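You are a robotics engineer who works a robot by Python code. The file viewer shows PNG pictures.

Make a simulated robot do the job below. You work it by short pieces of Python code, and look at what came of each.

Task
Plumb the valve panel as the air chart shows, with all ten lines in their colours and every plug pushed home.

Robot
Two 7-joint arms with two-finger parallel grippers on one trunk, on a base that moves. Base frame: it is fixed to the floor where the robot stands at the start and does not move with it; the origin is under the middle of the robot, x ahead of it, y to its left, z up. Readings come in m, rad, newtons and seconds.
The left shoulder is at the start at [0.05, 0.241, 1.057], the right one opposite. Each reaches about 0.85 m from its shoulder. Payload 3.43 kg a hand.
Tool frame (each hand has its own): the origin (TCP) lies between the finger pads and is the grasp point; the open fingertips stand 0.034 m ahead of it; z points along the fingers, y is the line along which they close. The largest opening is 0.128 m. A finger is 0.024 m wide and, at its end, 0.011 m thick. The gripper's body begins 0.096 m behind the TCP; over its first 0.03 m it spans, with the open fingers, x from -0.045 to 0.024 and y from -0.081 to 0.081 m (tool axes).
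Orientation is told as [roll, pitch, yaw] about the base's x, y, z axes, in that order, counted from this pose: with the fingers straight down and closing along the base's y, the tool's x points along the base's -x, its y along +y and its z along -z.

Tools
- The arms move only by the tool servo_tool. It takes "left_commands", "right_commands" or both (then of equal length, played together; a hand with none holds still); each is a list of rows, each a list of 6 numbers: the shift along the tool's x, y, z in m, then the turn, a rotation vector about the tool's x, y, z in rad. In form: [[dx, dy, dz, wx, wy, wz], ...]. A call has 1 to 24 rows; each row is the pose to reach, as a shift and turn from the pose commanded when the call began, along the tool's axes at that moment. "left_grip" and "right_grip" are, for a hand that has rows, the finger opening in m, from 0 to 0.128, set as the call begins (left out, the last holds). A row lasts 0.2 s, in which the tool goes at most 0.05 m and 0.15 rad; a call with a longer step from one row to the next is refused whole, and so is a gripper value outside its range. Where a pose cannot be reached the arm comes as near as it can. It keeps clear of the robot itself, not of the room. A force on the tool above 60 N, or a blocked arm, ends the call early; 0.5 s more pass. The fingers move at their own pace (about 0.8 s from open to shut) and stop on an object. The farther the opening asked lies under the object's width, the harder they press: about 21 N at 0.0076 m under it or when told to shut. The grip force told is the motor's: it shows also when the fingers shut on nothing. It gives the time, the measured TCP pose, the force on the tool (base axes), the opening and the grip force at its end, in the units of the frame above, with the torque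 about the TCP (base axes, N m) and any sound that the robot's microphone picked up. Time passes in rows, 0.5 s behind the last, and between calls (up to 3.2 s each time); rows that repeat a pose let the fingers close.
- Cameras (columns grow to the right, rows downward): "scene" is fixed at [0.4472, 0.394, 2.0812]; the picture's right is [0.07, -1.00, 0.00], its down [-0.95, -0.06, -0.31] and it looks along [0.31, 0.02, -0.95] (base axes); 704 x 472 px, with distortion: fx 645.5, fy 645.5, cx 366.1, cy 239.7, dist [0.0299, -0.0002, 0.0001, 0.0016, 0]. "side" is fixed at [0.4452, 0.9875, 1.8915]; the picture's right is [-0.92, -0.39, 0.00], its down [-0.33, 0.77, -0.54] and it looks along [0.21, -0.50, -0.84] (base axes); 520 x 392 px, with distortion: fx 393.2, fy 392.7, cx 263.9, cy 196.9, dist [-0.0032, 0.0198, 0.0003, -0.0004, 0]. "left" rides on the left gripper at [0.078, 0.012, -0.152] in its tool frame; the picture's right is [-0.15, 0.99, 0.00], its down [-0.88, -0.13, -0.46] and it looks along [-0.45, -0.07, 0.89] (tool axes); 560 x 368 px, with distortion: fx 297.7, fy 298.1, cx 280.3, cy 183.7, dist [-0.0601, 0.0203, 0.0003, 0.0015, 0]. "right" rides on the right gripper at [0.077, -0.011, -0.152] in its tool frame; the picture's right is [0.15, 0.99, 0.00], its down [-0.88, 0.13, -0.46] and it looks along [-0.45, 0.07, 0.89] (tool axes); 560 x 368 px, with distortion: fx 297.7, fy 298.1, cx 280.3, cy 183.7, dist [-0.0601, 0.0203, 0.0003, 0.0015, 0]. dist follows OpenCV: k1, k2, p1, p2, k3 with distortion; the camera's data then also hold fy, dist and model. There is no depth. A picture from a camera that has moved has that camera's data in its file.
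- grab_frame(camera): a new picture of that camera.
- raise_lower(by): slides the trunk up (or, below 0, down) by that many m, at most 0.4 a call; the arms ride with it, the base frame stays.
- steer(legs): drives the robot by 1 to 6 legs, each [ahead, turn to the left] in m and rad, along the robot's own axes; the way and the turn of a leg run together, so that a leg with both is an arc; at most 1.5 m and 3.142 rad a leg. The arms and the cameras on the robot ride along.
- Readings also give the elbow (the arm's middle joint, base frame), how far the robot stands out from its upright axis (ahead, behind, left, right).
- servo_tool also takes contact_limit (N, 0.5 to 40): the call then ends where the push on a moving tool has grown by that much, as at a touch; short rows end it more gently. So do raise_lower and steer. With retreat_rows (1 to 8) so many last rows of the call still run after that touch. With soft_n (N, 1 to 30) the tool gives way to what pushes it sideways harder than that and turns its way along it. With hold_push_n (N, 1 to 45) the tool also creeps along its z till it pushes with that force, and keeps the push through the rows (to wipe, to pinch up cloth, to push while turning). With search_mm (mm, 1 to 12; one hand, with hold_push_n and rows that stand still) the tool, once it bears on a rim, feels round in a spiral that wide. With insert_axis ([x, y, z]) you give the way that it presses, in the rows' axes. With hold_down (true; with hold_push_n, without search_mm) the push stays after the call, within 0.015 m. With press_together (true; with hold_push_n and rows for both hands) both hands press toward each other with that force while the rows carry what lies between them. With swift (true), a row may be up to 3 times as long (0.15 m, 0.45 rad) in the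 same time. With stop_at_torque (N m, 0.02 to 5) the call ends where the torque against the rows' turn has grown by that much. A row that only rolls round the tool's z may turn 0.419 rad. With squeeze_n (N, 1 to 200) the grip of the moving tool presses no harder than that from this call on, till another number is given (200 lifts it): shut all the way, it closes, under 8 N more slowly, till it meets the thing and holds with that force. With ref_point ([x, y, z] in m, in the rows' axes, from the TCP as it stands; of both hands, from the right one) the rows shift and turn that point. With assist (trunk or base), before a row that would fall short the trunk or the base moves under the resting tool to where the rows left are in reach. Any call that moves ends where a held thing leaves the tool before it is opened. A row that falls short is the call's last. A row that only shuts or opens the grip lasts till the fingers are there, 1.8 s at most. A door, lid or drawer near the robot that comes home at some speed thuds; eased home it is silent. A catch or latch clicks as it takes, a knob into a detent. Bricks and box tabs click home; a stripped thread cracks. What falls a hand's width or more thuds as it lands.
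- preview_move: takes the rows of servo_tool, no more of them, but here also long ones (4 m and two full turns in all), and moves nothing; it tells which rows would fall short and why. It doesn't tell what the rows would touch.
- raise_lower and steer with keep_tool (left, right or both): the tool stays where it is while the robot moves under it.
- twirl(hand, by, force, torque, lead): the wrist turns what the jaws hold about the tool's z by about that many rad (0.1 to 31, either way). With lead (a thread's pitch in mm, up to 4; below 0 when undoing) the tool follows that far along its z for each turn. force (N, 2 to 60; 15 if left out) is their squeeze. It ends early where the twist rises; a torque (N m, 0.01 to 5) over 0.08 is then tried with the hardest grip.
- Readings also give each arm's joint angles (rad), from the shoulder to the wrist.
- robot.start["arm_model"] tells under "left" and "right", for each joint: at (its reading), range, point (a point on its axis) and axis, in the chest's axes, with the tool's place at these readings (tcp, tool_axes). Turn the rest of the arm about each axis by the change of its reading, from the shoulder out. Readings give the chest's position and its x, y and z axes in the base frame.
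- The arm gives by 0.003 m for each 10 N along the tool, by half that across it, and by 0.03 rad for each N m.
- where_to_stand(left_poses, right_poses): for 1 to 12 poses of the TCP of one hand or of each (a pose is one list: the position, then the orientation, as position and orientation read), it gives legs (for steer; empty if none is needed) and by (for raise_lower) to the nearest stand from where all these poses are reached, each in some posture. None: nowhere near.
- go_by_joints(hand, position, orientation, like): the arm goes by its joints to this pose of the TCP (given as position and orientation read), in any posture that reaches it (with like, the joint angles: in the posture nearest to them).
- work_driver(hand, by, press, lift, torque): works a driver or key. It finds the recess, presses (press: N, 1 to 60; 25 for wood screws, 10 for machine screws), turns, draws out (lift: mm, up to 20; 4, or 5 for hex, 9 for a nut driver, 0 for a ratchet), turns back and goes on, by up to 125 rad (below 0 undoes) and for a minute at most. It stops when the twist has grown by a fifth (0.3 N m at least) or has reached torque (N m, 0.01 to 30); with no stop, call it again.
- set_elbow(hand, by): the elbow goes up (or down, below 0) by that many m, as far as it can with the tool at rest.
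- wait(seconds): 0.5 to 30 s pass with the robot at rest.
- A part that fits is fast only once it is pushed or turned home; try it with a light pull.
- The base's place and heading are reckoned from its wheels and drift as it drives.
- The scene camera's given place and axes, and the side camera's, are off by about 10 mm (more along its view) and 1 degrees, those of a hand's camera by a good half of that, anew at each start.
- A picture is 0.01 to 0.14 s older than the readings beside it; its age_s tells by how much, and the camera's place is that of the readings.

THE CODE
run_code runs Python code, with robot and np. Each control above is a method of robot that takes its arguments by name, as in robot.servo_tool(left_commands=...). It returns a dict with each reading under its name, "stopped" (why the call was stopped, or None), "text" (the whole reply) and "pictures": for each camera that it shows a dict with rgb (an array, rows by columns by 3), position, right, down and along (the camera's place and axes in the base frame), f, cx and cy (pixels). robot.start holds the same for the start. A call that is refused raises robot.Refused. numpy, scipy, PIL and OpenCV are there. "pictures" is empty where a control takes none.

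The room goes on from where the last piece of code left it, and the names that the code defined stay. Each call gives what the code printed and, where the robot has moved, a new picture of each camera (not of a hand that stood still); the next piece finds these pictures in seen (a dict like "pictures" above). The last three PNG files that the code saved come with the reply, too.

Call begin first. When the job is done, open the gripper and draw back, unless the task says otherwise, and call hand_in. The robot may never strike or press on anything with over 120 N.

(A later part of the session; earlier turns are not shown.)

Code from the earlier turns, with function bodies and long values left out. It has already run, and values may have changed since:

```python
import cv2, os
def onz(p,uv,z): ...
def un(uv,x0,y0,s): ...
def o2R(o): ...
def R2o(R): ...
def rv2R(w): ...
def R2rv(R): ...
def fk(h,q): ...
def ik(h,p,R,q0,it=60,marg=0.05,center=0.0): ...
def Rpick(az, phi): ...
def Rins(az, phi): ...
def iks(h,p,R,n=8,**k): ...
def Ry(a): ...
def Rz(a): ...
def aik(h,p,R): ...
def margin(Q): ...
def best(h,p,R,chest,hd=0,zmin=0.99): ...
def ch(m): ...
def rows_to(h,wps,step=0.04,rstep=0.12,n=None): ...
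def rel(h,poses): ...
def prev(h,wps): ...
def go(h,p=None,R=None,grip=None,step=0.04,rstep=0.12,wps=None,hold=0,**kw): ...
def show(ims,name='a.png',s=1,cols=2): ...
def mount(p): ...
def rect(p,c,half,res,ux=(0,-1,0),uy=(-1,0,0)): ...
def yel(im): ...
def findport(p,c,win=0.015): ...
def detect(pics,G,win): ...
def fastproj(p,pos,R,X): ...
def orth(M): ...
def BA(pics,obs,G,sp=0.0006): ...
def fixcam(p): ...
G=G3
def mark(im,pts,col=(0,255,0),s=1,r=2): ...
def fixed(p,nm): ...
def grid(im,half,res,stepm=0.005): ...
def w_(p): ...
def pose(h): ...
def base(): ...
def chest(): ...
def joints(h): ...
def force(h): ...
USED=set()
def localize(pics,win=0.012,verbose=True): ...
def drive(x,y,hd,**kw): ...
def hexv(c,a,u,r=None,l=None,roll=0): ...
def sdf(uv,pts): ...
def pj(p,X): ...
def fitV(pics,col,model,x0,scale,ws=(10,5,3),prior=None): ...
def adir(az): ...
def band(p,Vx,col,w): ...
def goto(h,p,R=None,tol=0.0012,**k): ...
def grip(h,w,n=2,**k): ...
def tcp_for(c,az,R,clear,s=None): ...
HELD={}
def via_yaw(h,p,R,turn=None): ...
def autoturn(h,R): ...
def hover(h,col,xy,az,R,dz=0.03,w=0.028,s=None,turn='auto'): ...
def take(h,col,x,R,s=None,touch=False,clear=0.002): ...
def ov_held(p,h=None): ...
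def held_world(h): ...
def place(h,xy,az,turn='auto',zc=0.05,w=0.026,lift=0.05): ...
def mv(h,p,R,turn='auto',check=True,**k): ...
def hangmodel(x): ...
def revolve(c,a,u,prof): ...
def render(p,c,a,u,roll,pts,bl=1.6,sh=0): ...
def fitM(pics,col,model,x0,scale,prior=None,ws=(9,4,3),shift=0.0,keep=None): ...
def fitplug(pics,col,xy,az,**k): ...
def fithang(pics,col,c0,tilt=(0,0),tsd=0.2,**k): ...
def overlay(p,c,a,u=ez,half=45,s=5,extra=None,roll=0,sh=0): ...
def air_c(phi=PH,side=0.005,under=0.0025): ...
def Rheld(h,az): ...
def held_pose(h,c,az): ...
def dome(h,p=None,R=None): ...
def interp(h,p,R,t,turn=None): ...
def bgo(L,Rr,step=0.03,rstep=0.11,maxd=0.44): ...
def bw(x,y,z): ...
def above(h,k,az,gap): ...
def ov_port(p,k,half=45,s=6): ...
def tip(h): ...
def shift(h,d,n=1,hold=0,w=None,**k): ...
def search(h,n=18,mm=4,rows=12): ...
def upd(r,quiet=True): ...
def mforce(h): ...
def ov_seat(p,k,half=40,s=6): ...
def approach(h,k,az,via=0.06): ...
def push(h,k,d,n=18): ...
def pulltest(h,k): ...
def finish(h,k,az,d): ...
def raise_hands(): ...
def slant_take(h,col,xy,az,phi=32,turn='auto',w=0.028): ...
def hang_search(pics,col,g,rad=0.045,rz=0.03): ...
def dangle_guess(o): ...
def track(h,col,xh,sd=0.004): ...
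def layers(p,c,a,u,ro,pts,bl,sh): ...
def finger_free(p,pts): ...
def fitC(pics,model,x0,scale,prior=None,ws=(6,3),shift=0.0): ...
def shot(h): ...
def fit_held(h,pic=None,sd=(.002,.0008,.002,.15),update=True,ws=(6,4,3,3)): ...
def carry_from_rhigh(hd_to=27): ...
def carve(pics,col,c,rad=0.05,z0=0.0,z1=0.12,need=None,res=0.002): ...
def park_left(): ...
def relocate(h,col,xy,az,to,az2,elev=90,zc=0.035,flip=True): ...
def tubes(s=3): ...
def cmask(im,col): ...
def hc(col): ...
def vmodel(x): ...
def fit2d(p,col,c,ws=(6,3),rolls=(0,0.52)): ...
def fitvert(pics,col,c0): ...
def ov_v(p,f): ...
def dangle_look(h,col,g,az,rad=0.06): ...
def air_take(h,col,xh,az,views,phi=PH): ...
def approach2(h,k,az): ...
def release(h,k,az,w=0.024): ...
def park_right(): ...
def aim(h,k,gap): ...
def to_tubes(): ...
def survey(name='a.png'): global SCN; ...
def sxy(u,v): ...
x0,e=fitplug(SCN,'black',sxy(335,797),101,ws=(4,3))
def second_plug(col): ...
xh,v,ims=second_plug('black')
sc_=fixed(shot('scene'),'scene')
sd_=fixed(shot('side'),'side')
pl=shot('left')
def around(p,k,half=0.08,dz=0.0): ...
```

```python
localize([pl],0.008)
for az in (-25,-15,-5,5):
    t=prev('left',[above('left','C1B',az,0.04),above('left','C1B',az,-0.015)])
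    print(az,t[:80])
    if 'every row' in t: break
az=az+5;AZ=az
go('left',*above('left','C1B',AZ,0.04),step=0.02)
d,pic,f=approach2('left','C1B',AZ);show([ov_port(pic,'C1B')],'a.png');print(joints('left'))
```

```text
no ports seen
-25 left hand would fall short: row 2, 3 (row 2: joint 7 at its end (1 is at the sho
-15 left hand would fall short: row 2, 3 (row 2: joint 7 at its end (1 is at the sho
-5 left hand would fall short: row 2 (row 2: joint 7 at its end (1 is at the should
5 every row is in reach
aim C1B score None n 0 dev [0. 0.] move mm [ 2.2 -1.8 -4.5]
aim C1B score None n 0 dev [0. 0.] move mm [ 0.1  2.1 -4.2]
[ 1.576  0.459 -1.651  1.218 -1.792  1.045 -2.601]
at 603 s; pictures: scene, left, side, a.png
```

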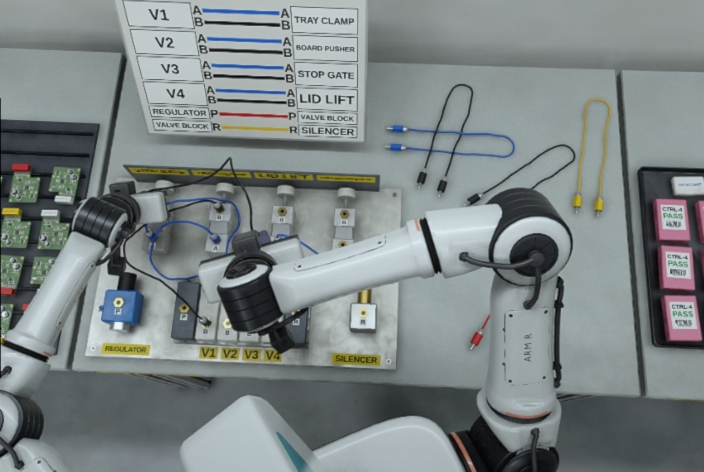

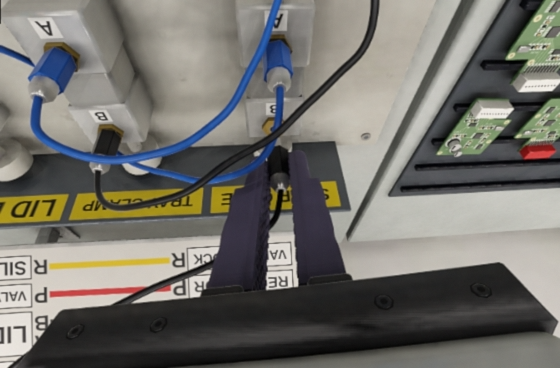

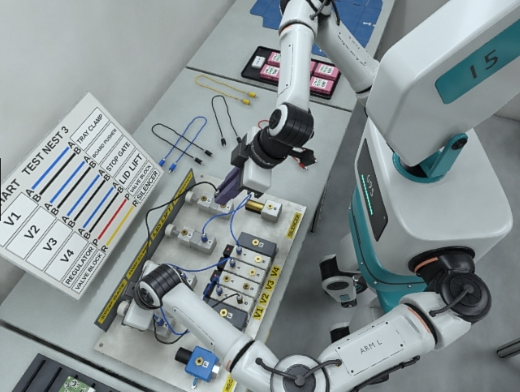

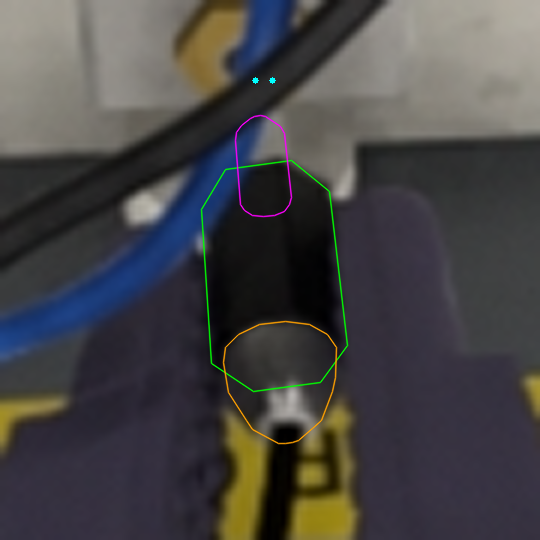

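```python
def from_crop(pic,uv,k,half=45,s=6):
    H=HELD[pic['hand']];m=np.round(pj(pic,pic['tp']+pic['tR']@H['c'])[0]);return onz(pic,m-half+(np.array(uv)+.5)/s-.5,G[k][2])
X=from_crop(pic,(250,60),'C1B');print((X-G['C1B'])*1000)
d=X+[0,0,0.003]-tip('left');print(d*1000)
show(finish('left','C1B',AZ,d),'a.png')
```

```text
[-3.6458 -2.8399  0.    ]
[-3.5294 -0.705  -4.1932]
STOP: stopped in row 12 (left hand): it sank and bears again, or is held from two sides; the commanded pose is now t
NOTE: the left tool went since the first touch: [-0.0004, 0.0, -0.0086]
NOTE: heard: snap
depth [ -1.   -1.3 -12.9] F [-1.4885 -1.6107  1.1   ] snap True
pull -4.9 rise mm 0.1
C1B DONE
at 614 s; pictures: scene, left, side, a.png
```

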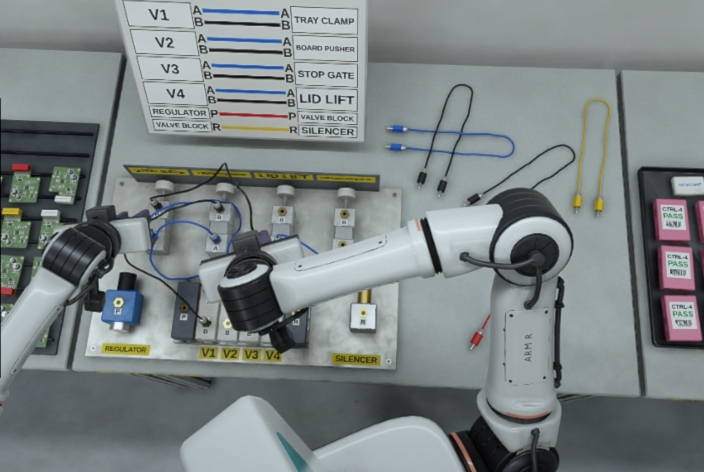

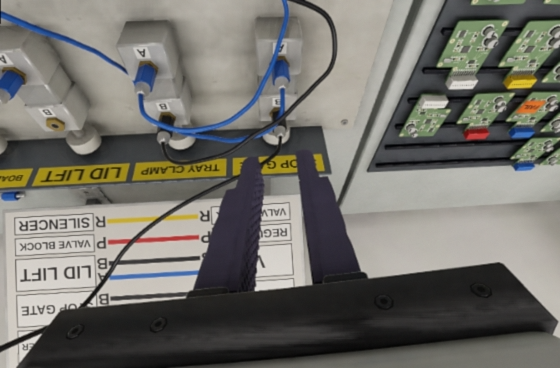

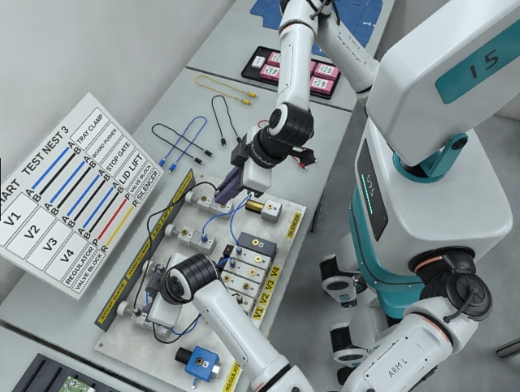

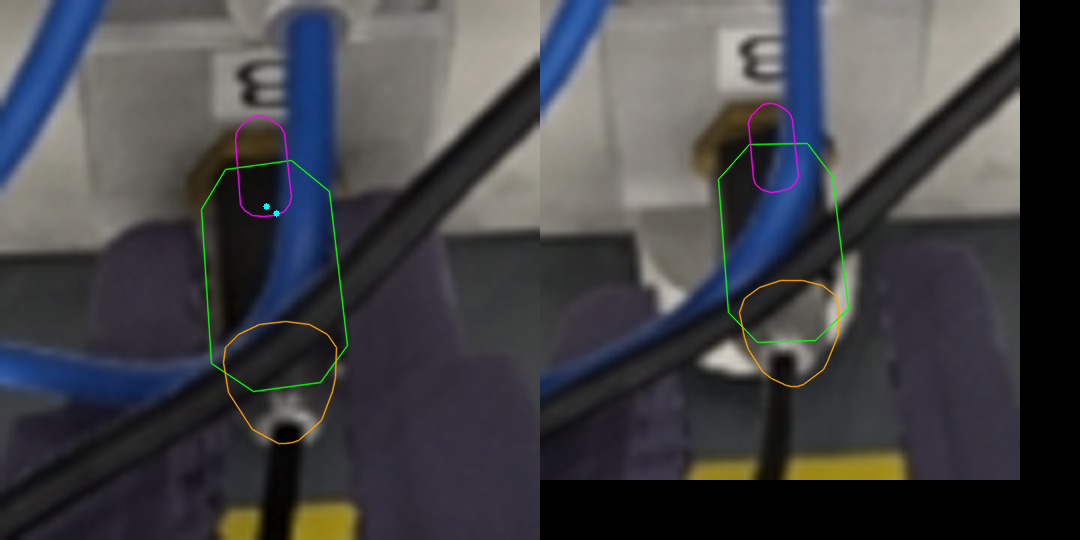

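```python
park_left();mv('right',*above('right','V3B',12,0.13),step=0.025);go('right',*above('right','V3B',12,0.04),step=0.02)
localize([shot('right')],0.008)
d,pic,f=approach2('right','V3B',12);show([ov_port(pic,'V3B')],'a.png');print(joints('right'))
```

```text
OFF left 0.0038 0.007
OFF right 0.0033 0.006
localize ['P', 'V2B', 'V3B', 'V4B', 'R', 'SilR'] corr [0.0008 0.0012 0.0006] res mm 0.74 base [ 0.3064  0.4006 26.8011]
aim V3B score 0.89 n 4 dev [ 0.7 -1.2] move mm [-0.9 -0.6 -4.6]
aim V3B score 0.86 n 4 dev [0.  0.3] move mm [ 0.5  0.3 -5.5]
[ 2.166 -0.25  -2.046  1.89  -1.592  1.204 -0.799]
at 622 s; pictures: scene, right, left, side, a.png
```

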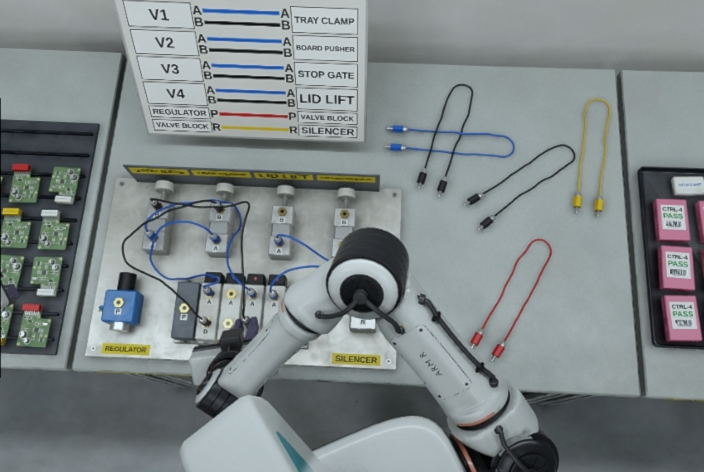

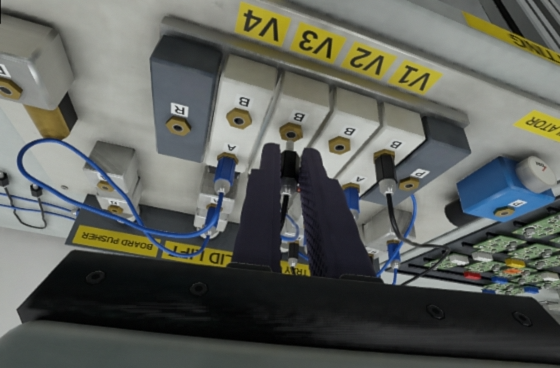

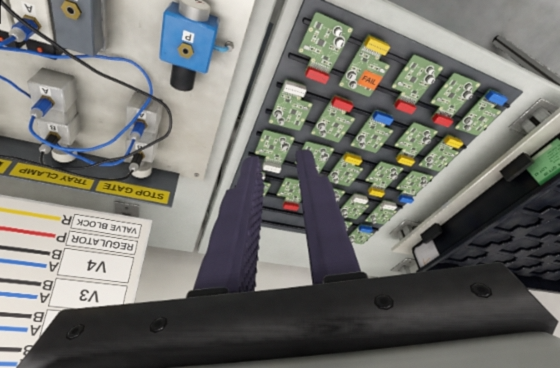

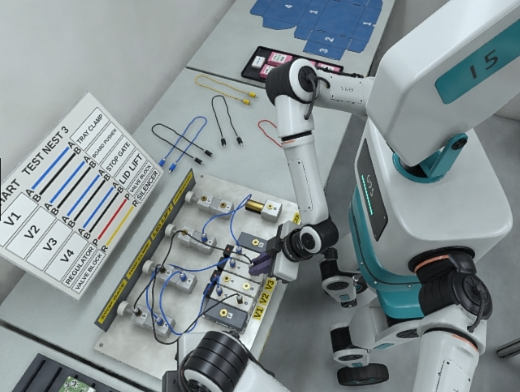

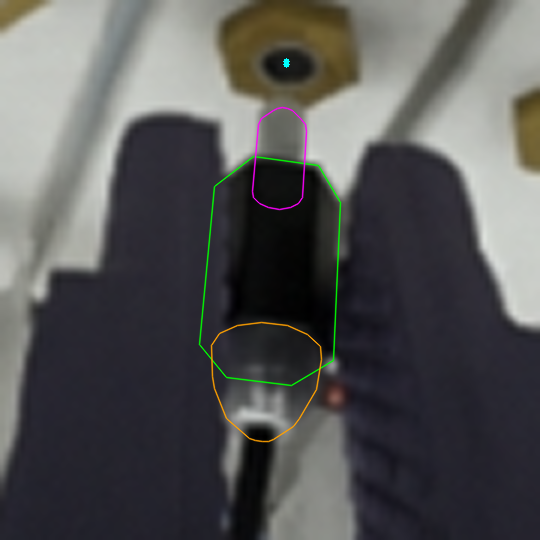

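```python
def release(h,k,az,w=0.024):
    grip(h,w,2);HELD.pop(h);USED.add(k);p,R=pose(h)
    go(h,p-0.03*R[:,2],step=0.01);pic=shot(h)
    if G[k][0]<0.69: go(h,wps=[(p-0.05*R[:,2],R),(p-0.05*R[:,2]+[0,0,0.08],R)],step=0.02)
    else: go(h,p-0.12*R[:,2]-0.01*adir(az),step=0.02)
    return ov_seat(pic,k)
ims=finish('right','V3B',12,d);show(ims,'b.png')
if not HELD: to_tubes();survey()
```

```text
STOP: stopped in row 12 (right hand): it sank and bears again, or is held from two sides; the commanded pose is now 
NOTE: the right tool went since the first touch: [-0.0012, -0.0002, -0.0099]
NOTE: heard: snap
depth [  0.6   0.6 -12.4] F [-0.6023  0.2953 -0.1   ] snap True
pull -6.4 rise mm 0.0
V3B DONE
base [0.3061 0.4015 0.2158]
localize ['P', 'V2A', 'V4B', 'R'] corr [-0.0001  0.0016 -0.011 ] res mm 0.66 base [ 0.3061  0.4031 -0.4148]
at 639 s; pictures: scene, right, left, side, b.png, a.png
```

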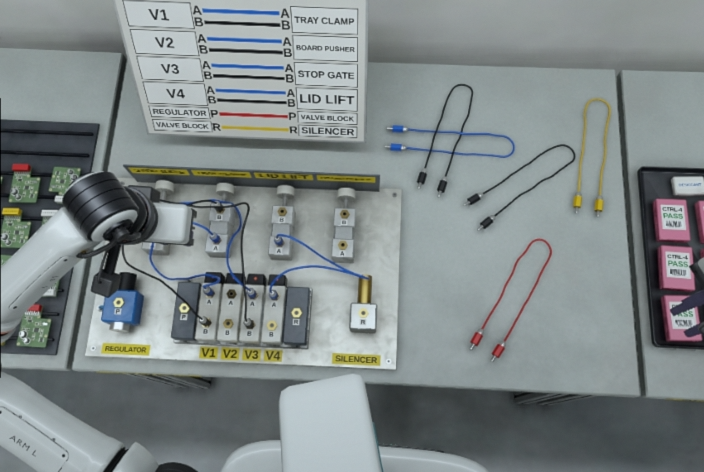

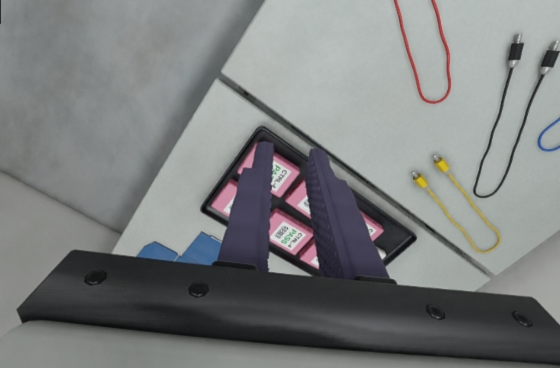

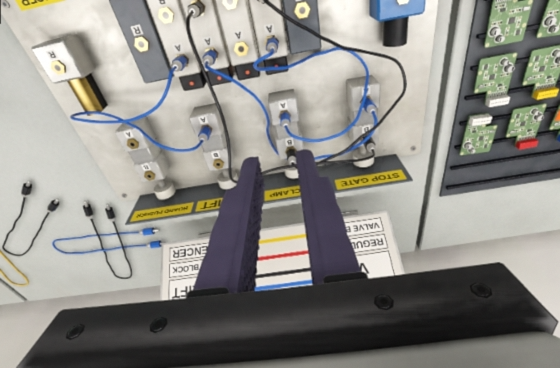

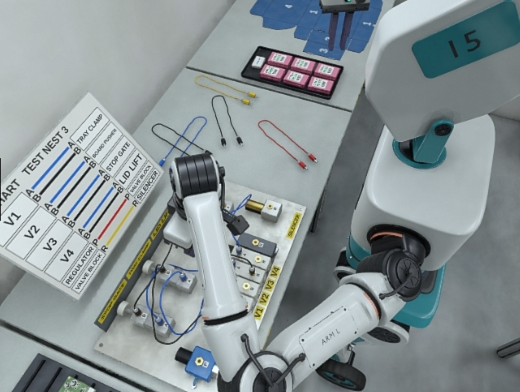

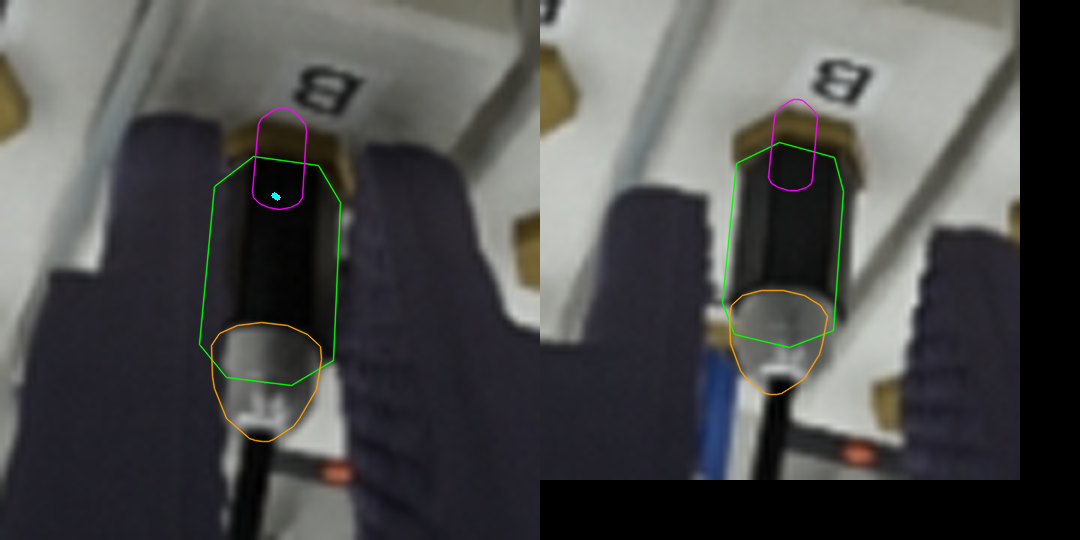

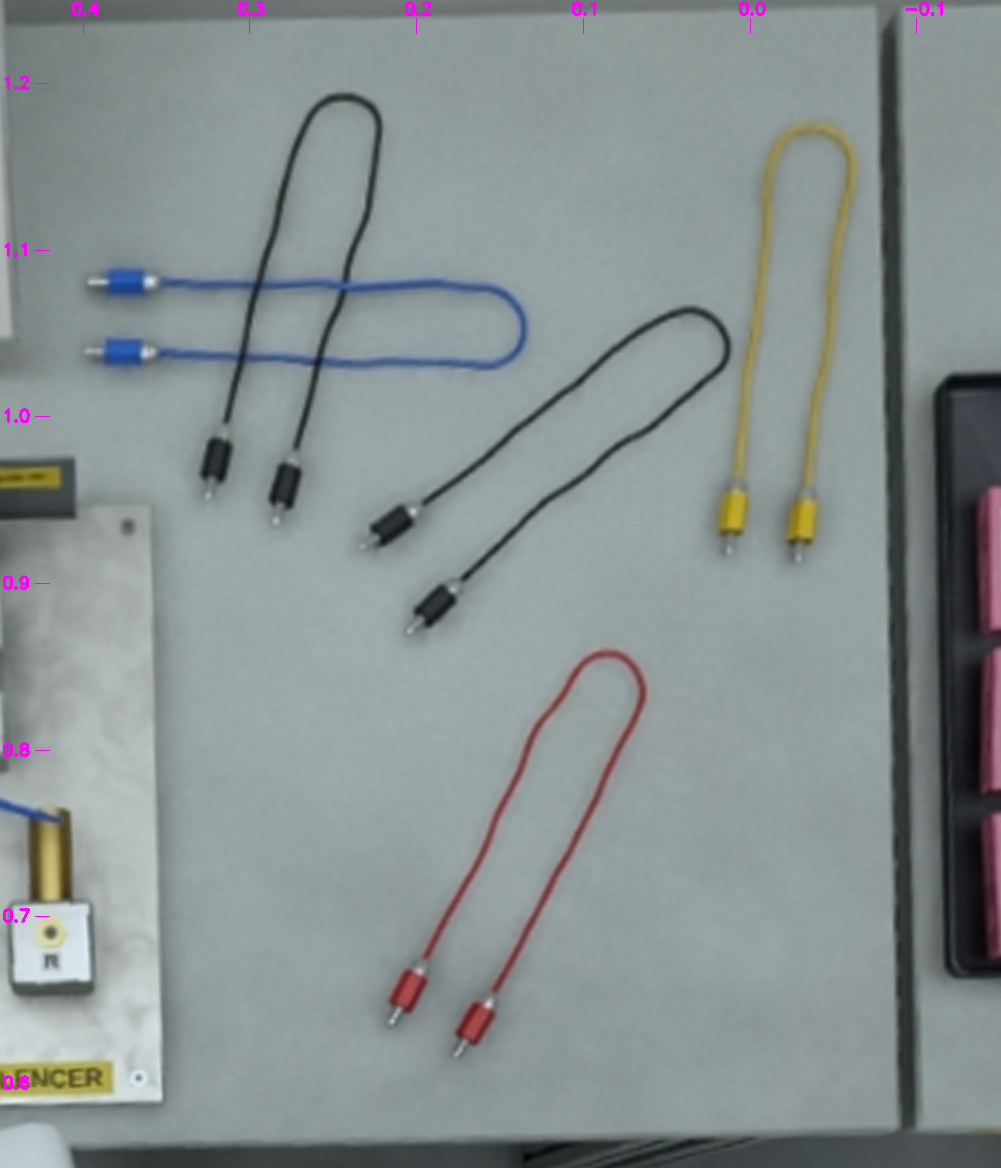

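```python
x0,e=fitplug(SCN,'red',sxy(475,1023),148,ws=(4,3));print(x0,e)
mv('right',[0.68,0.10,1.02],Rpick(125,60))
ims=slant_take('right','red',x0[:2],x0[2],w=0.028);show(ims,'a.png',1,3);print(joints('right'))
if 'right' in HELD:
    mv('right',pose('right')[0]+[0,0,0.04],Rpick(115,42),step=0.015)
    mv('right',[0.70,0.20,1.15],Rpick(85,28),step=0.02)
    mv('right',[0.71,0.22,1.34],Rpick(65,18),step=0.02)
    mv('right',[0.72,0.23,1.47],Rpick(65,15),step=0.012)
```

```text
[  0.6359   0.1654 148.0467] 0.1288599598323312
OFF right 0.0046 0.012
plug [  0.635    0.1651 148.8696] rms 0.07 moved mm [-0.9 -0.3]
OFF right 0.003 0.009
STOP: stopped in row 9 (right hand): the force on the tool changed by as much as was asked; the commanded pose now l
touch dz mm -0.1
in tool [-0.006   0.0013  0.0315] [ 0.5352 -0.0005  0.8447] rms 0.09 s mm -1.1
grip 0.0147 20.5
[ 1.585  0.815 -2.086  1.337 -0.611  1.71  -2.281]
OFF right 0.0038 0.007
at 659 s; pictures: scene, right, side, a.png
```

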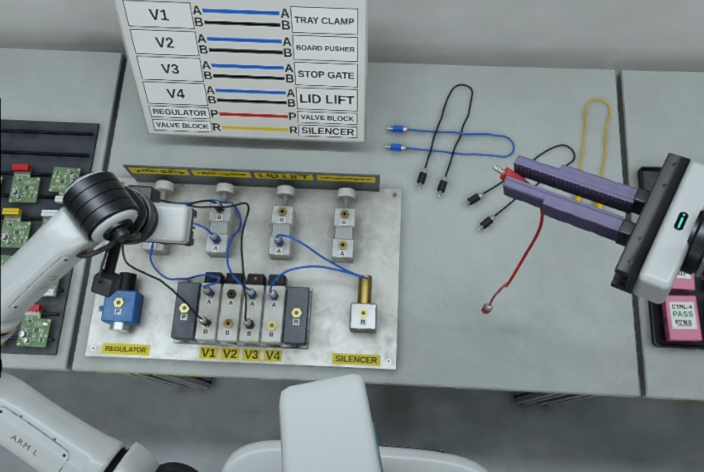

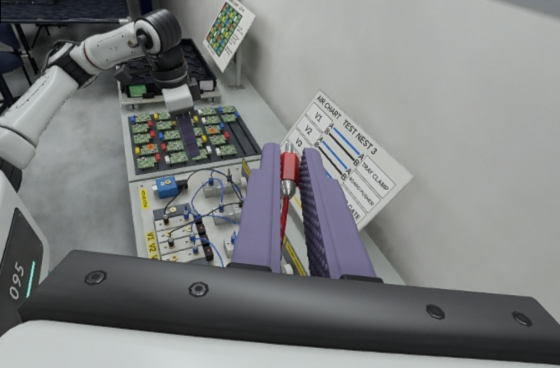

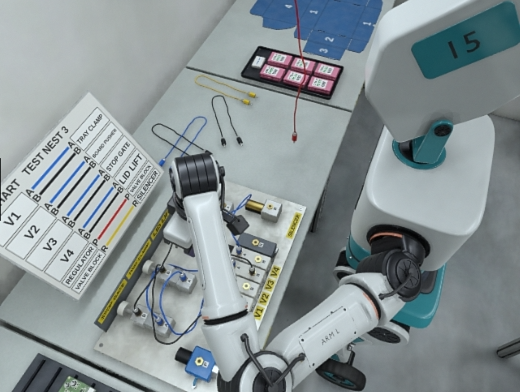

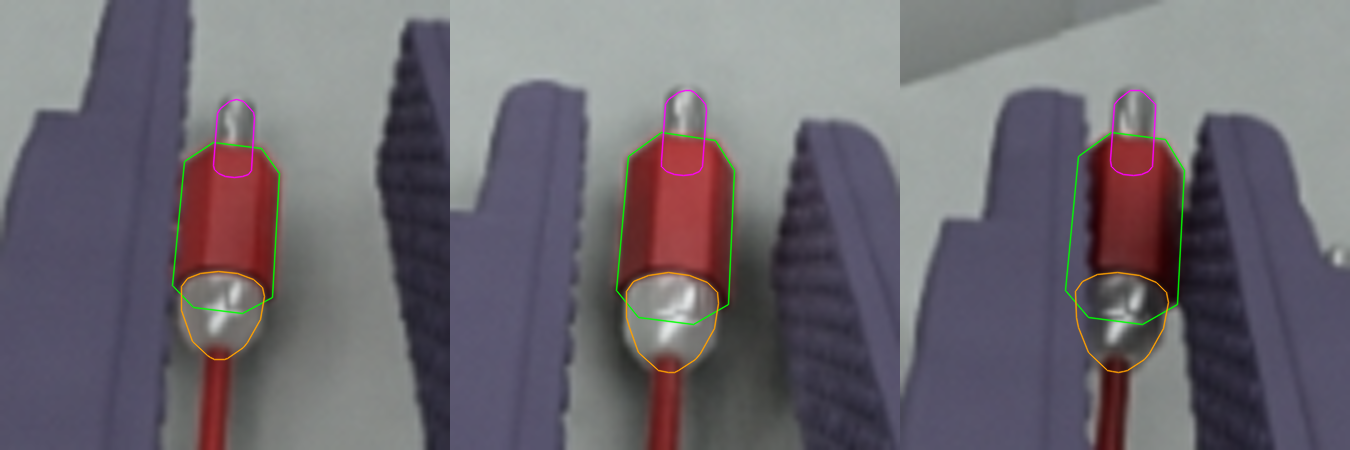

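```python
xh,v,ims=second_plug('red');show(ims,'a.png',1,4)
for b in [(0.25,0.6,25),(0.25,0.65,20),(0.28,0.6,30),(0.22,0.62,30),(0.22,0.55,35)]:
    c=np.array([b[0],b[1],chest()[2]])
    print(b,'R->P',''.join(ch(best('right',G['P']+[0,0,0.05],Rins(az,32),c,b[2],1.02)[0]) for az in range(-45,46,15)),'L->Reg',''.join(ch(best('left',G['RegP']+[0,0,0.05],Rins(az,30),c,b[2],1.02)[0]) for az in range(-45,46,15)))
```

```text
OFF left 0.0033 0.004
OFF left 0.0032 0.005
search [0.7465 0.2931 1.0035] [0.8067 0.808 ] fit [0.7468 0.2927 1.0041 0.6469] 0.11 ray err mm [0. 0.] vs guess mm [-4. -8.  7.]
in tool err mm [-0.8  2.4  0.7] rms 0.13 ray err [0.8 0.6 0.7 0.7]
grip 0.0129 20.9
(0.25, 0.6, 25) R->P 3345433 L->Reg 7655555
(0.25, 0.65, 20) R->P 3444322 L->Reg 5444455
(0.28, 0.6, 30) R->P 3344321 L->Reg 6554456
(0.22, 0.62, 30) R->P 4444322 L->Reg 8877754
(0.22, 0.55, 35) R->P 3445543 L->Reg 8888765
at 679 s; pictures: scene, right, left, side, a.png
```

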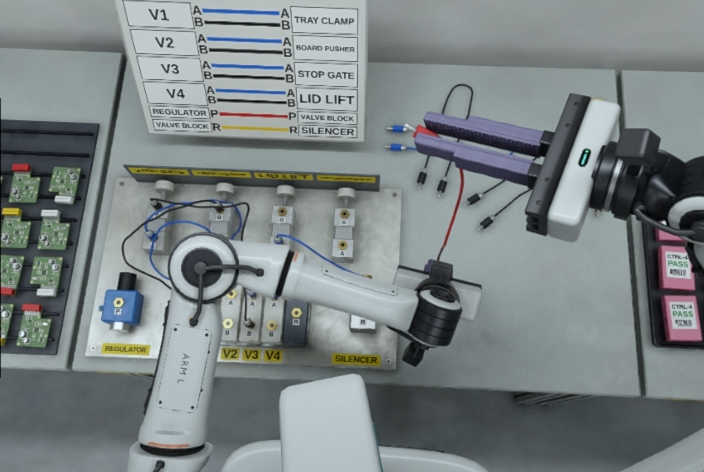

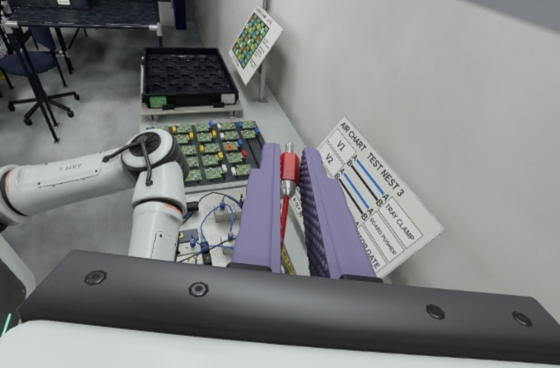

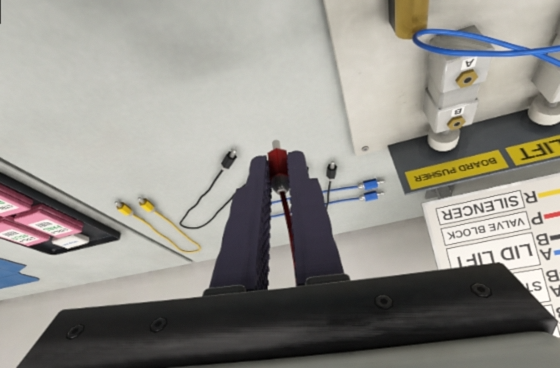

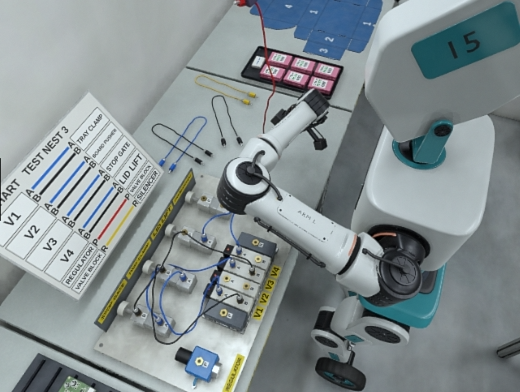

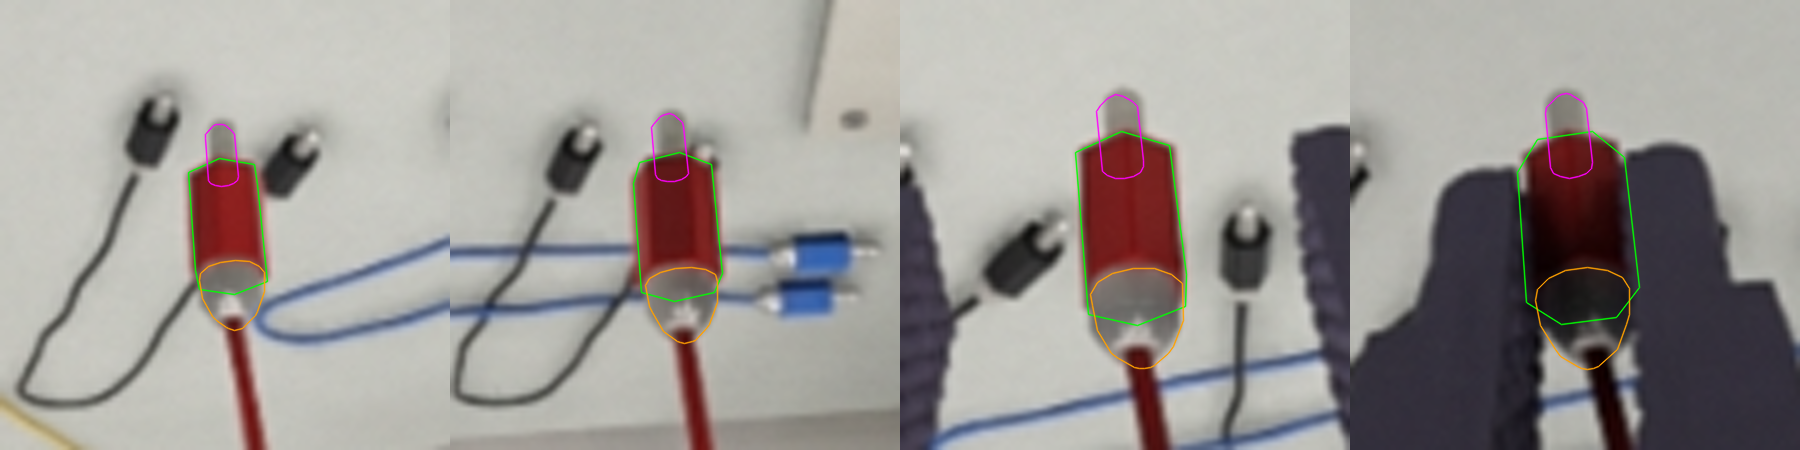

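```python
HELD['left']['c']=HELD['left']['c']+[0.0004,0.0003,0]
hd=base()[2]
bgo(held_pose('left',[0.74,0.46,1.10],hd),(np.array([0.76,0.26,1.33]),Rpick(85,50)))
bgo(held_pose('left',bw(0.45,0.15,1.19),hd+5),held_pose('right',bw(0.45,-0.16,1.19),hd+5))
drive(0.20,0.40,0);drive(0.25,0.60,25)
sc_=fixed(shot('scene'),'scene');sd_=fixed(shot('side'),'side')
bgo(held_pose('left',[0.66,0.93,1.12],15),held_pose('right',[0.66,0.64,1.12],5))
pr=shot('right');pl=shot('left');localize([pr,pl],0.018);localize([pr,pl],0.006)
show([around(sc_,'P'),around(sd_,'P'),around(pr,'P')],'a.png',1,3)
```

```text
base [ 0.2033  0.3985 -0.0138]
base [ 0.2508  0.5943 24.6234]
localize ['P', 'V2A', 'RegP', 'P', 'V2A'] corr [-0.0056  0.0002  0.0204] res mm 1.19 base [ 0.2452  0.5945 25.7923]
localize ['P', 'V2A', 'V2B', 'RegP', 'P', 'V2A'] corr [ 0.     -0.0001  0.0004] res mm 1.27 base [ 0.2452  0.5944 25.8176]
at 698 s; pictures: scene, right, left, side, a.png
```

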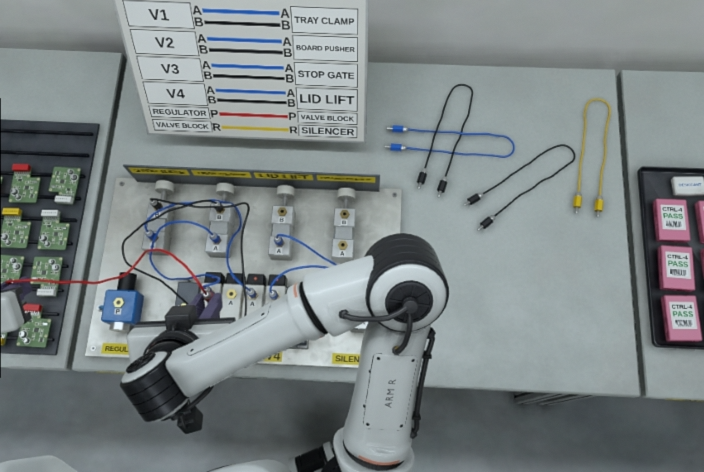

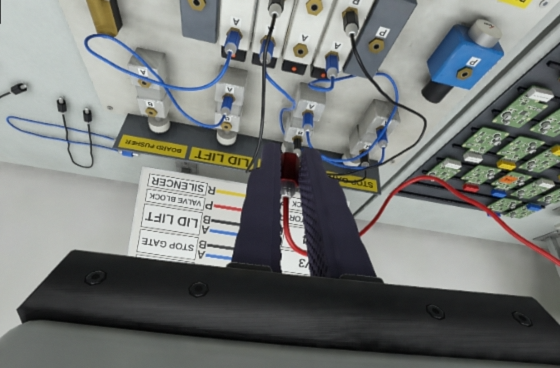

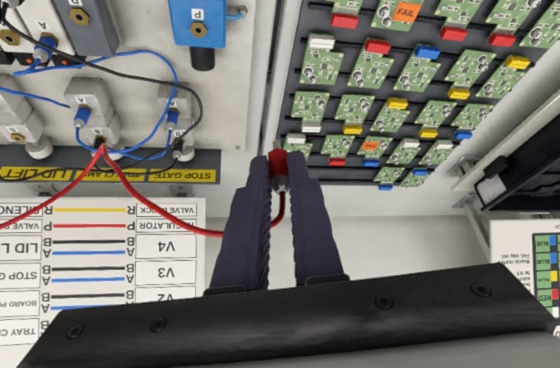

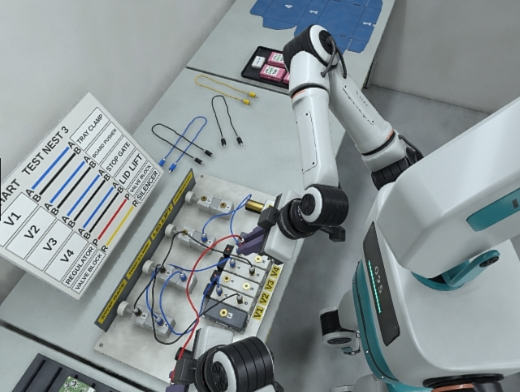

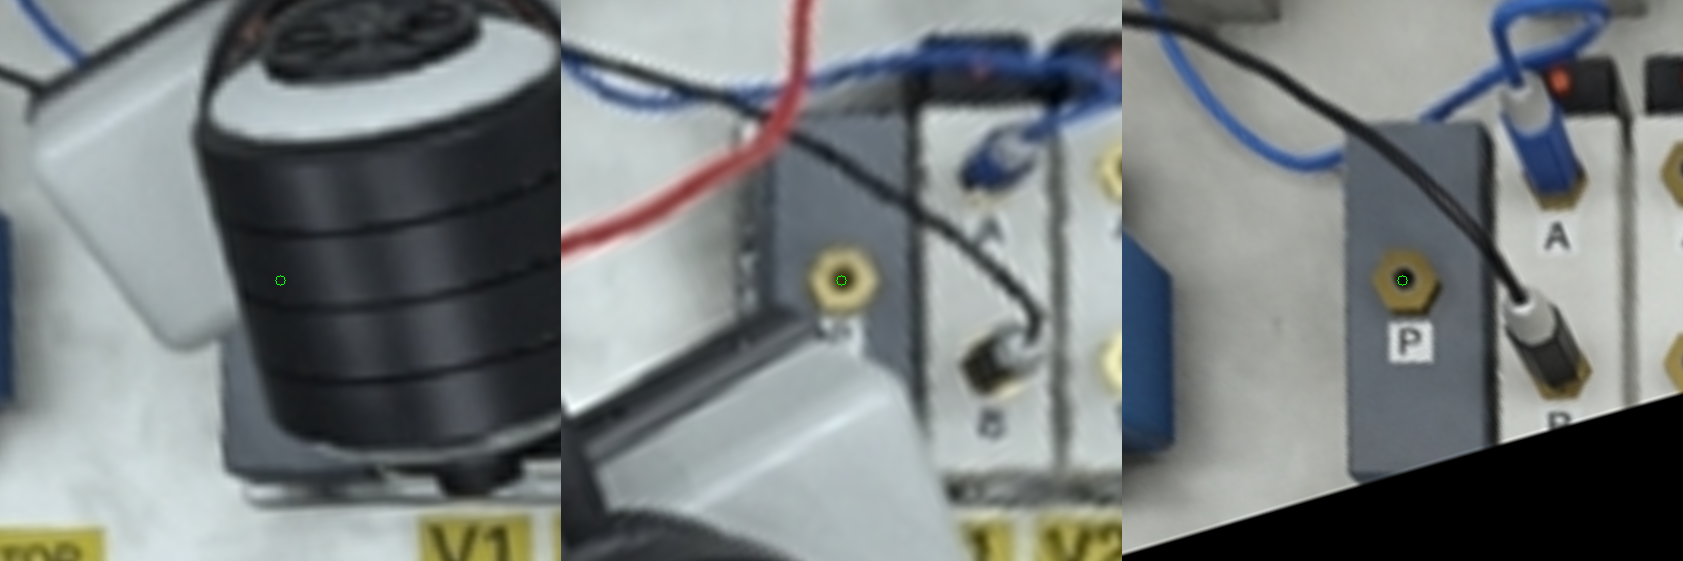

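```python
bgo(held_pose('left',[0.68,1.03,1.12],15),above('right','P',-15,0.12))
go('right',*above('right','P',-15,0.04),step=0.02)
d,pic,f=approach2('right','P',-15);show([ov_port(pic,'P')],'a.png');print(joints('right'))
```

```text
aim P score 0.91 n 4 dev [0.9 0.9] move mm [-0.3 -1.6 -4.1]
aim P score 0.89 n 4 dev [ 2.  -0.7] move mm [ 1.4  1.1 -5.2]
[ 2.025 -0.052 -2.077  1.815 -1.583  1.426 -0.649]
at 703 s; pictures: scene, right, left, side, a.png
```

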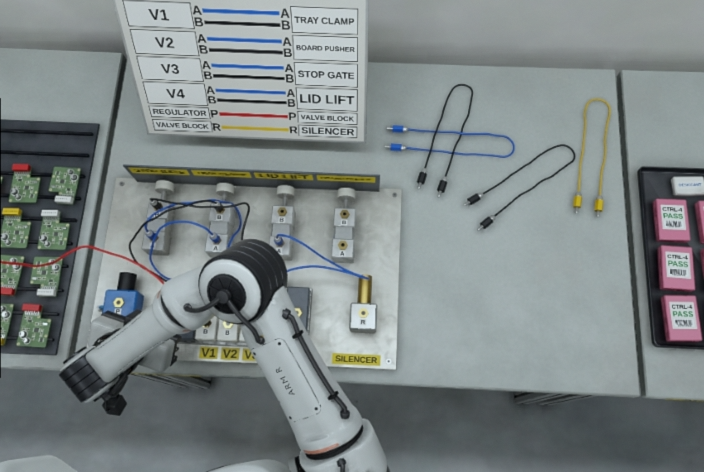

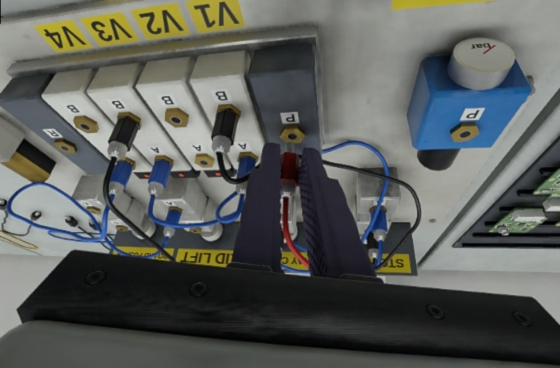

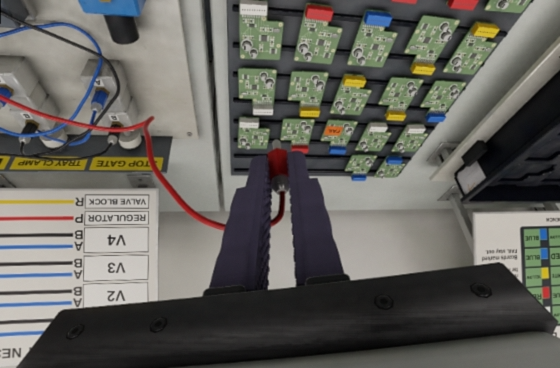

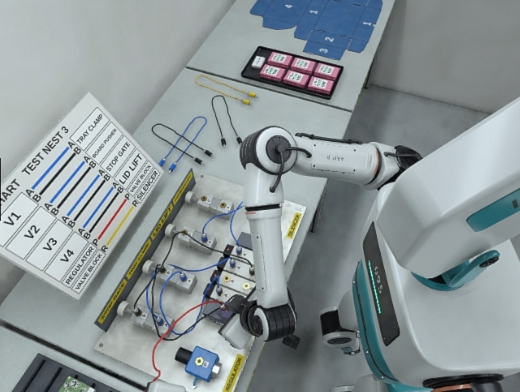

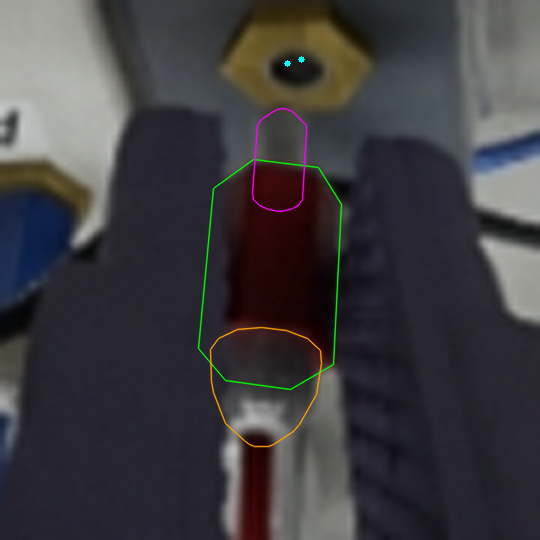

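```python
ims=finish('right','P',-15,d)
if 'right' not in HELD:
    p=pose('right')[0];go('right',[p[0]+0.02,p[1]-0.03,1.13]);mv('right',[0.72,0.52,1.17],Rins(15,10))
    mv('left',*above('left','RegP',15,0.13),step=0.025);go('left',*above('left','RegP',15,0.04),step=0.02)
    d,pic,f=approach2('left','RegP',15);ims.append(ov_port(pic,'RegP'))
show(ims,'a.png',1,3)
```

```text
STOP: stopped in row 12 (right hand): it sank and bears again, or is held from two sides; the commanded pose is now 
NOTE: the right tool went since the first touch: [-0.0014, 0.0007, -0.0099]
NOTE: heard: snap
depth [  1.4  -0.1 -13.3] F [-1.4103  0.5753  0.1   ] snap True
pull -6.1 rise mm 0.0
P DONE
OFF left 0.0037 0.002
aim RegP score 0.88 n 1 dev [-1.5 -0.5] move mm [-1.7 -1.  -3.7]
aim RegP score 0.87 n 1 dev [ 1.3 -0.7] move mm [ 0.1  0.6 -5.6]
at 722 s; pictures: scene, right, left, side, a.png
```

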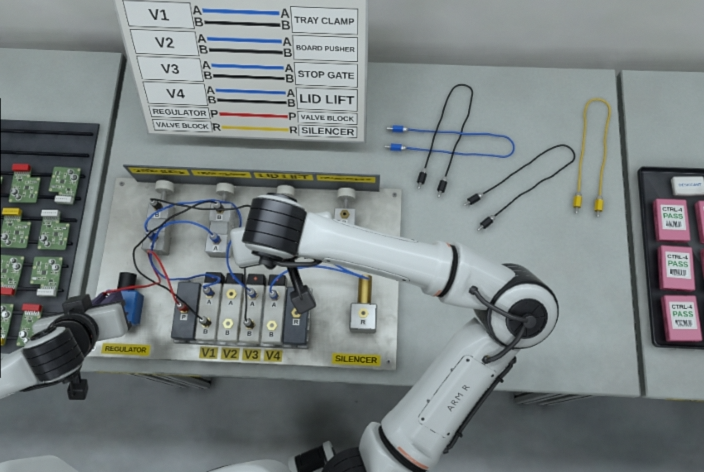

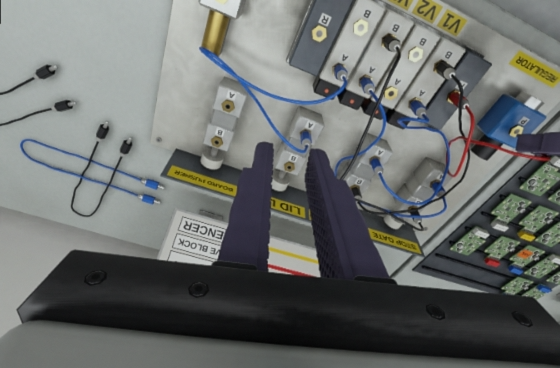

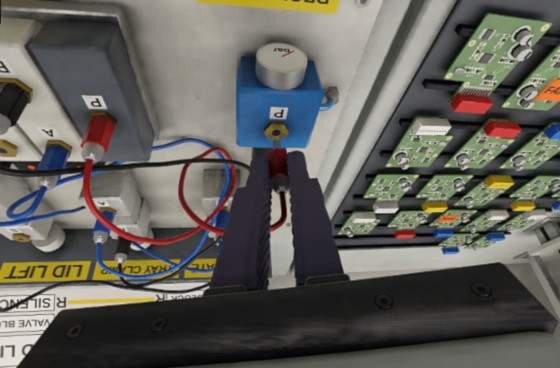

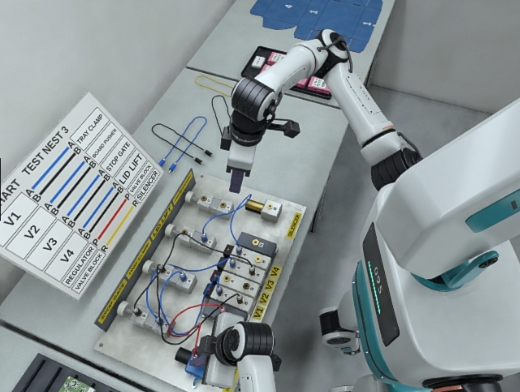

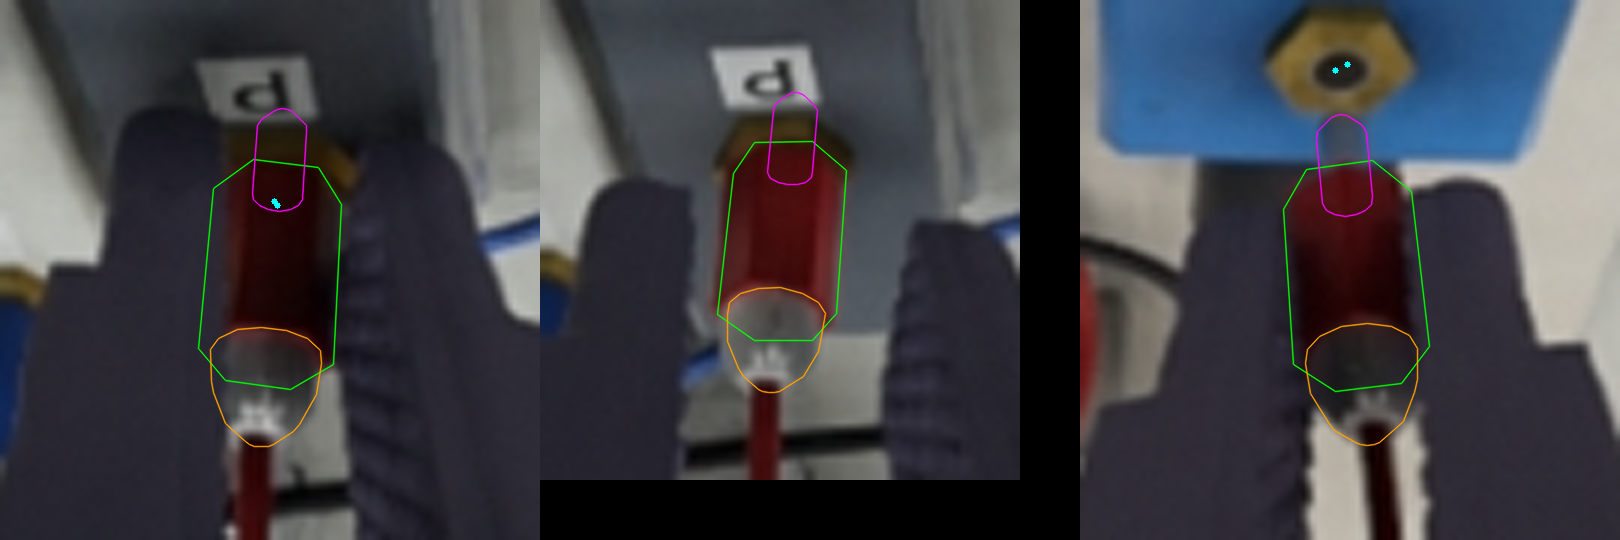

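```python
ims=finish('left','RegP',15,d);show(ims,'b.png')
if not HELD:
    hd=base()[2];p=pose('left')[0];go('left',[p[0],p[1],1.12])
    bgo((bw(0.42,0.28,1.20),Rins(hd,10)),(bw(0.44,-0.22,1.20),Rins(hd-20,5)),step=0.04)
    drive(0.19,0.40,0);drive(0.325,0.40,0);localize([shot('left')],0.018)
    drive(*base()[:2],22)
    pr=shot('right');localize([pr,shot('left')],0.014)
```

```text
STOP: stopped in row 12 (left hand): it sank and bears again, or is held from two sides; the commanded pose is now t
NOTE: the left tool went since the first touch: [-0.0037, -0.0016, -0.0132]
NOTE: heard: snap
depth [ -1.9  -2.5 -10.2] F [-1.4015  0.0753  0.9   ] snap True
pull -3.5 rise mm 0.0
RegP DONE
OFF left 0.003 0.0
base [0.19   0.397  0.4356]
base [ 0.3267  0.4054 -0.0228]
localize ['V2A', 'R'] corr [ 0.0009  0.0013 -0.0045] res mm 0.2 base [ 0.3276  0.4067 -0.2791]
base [ 0.3323  0.4043 21.7797]
localize ['C4A', 'V2A', 'V2B', 'V4B'] corr [-0.0018  0.0021 -0.0008] res mm 0.8 base [ 0.3305  0.4064 21.7348]
at 749 s; pictures: scene, right, left, side, b.png
```

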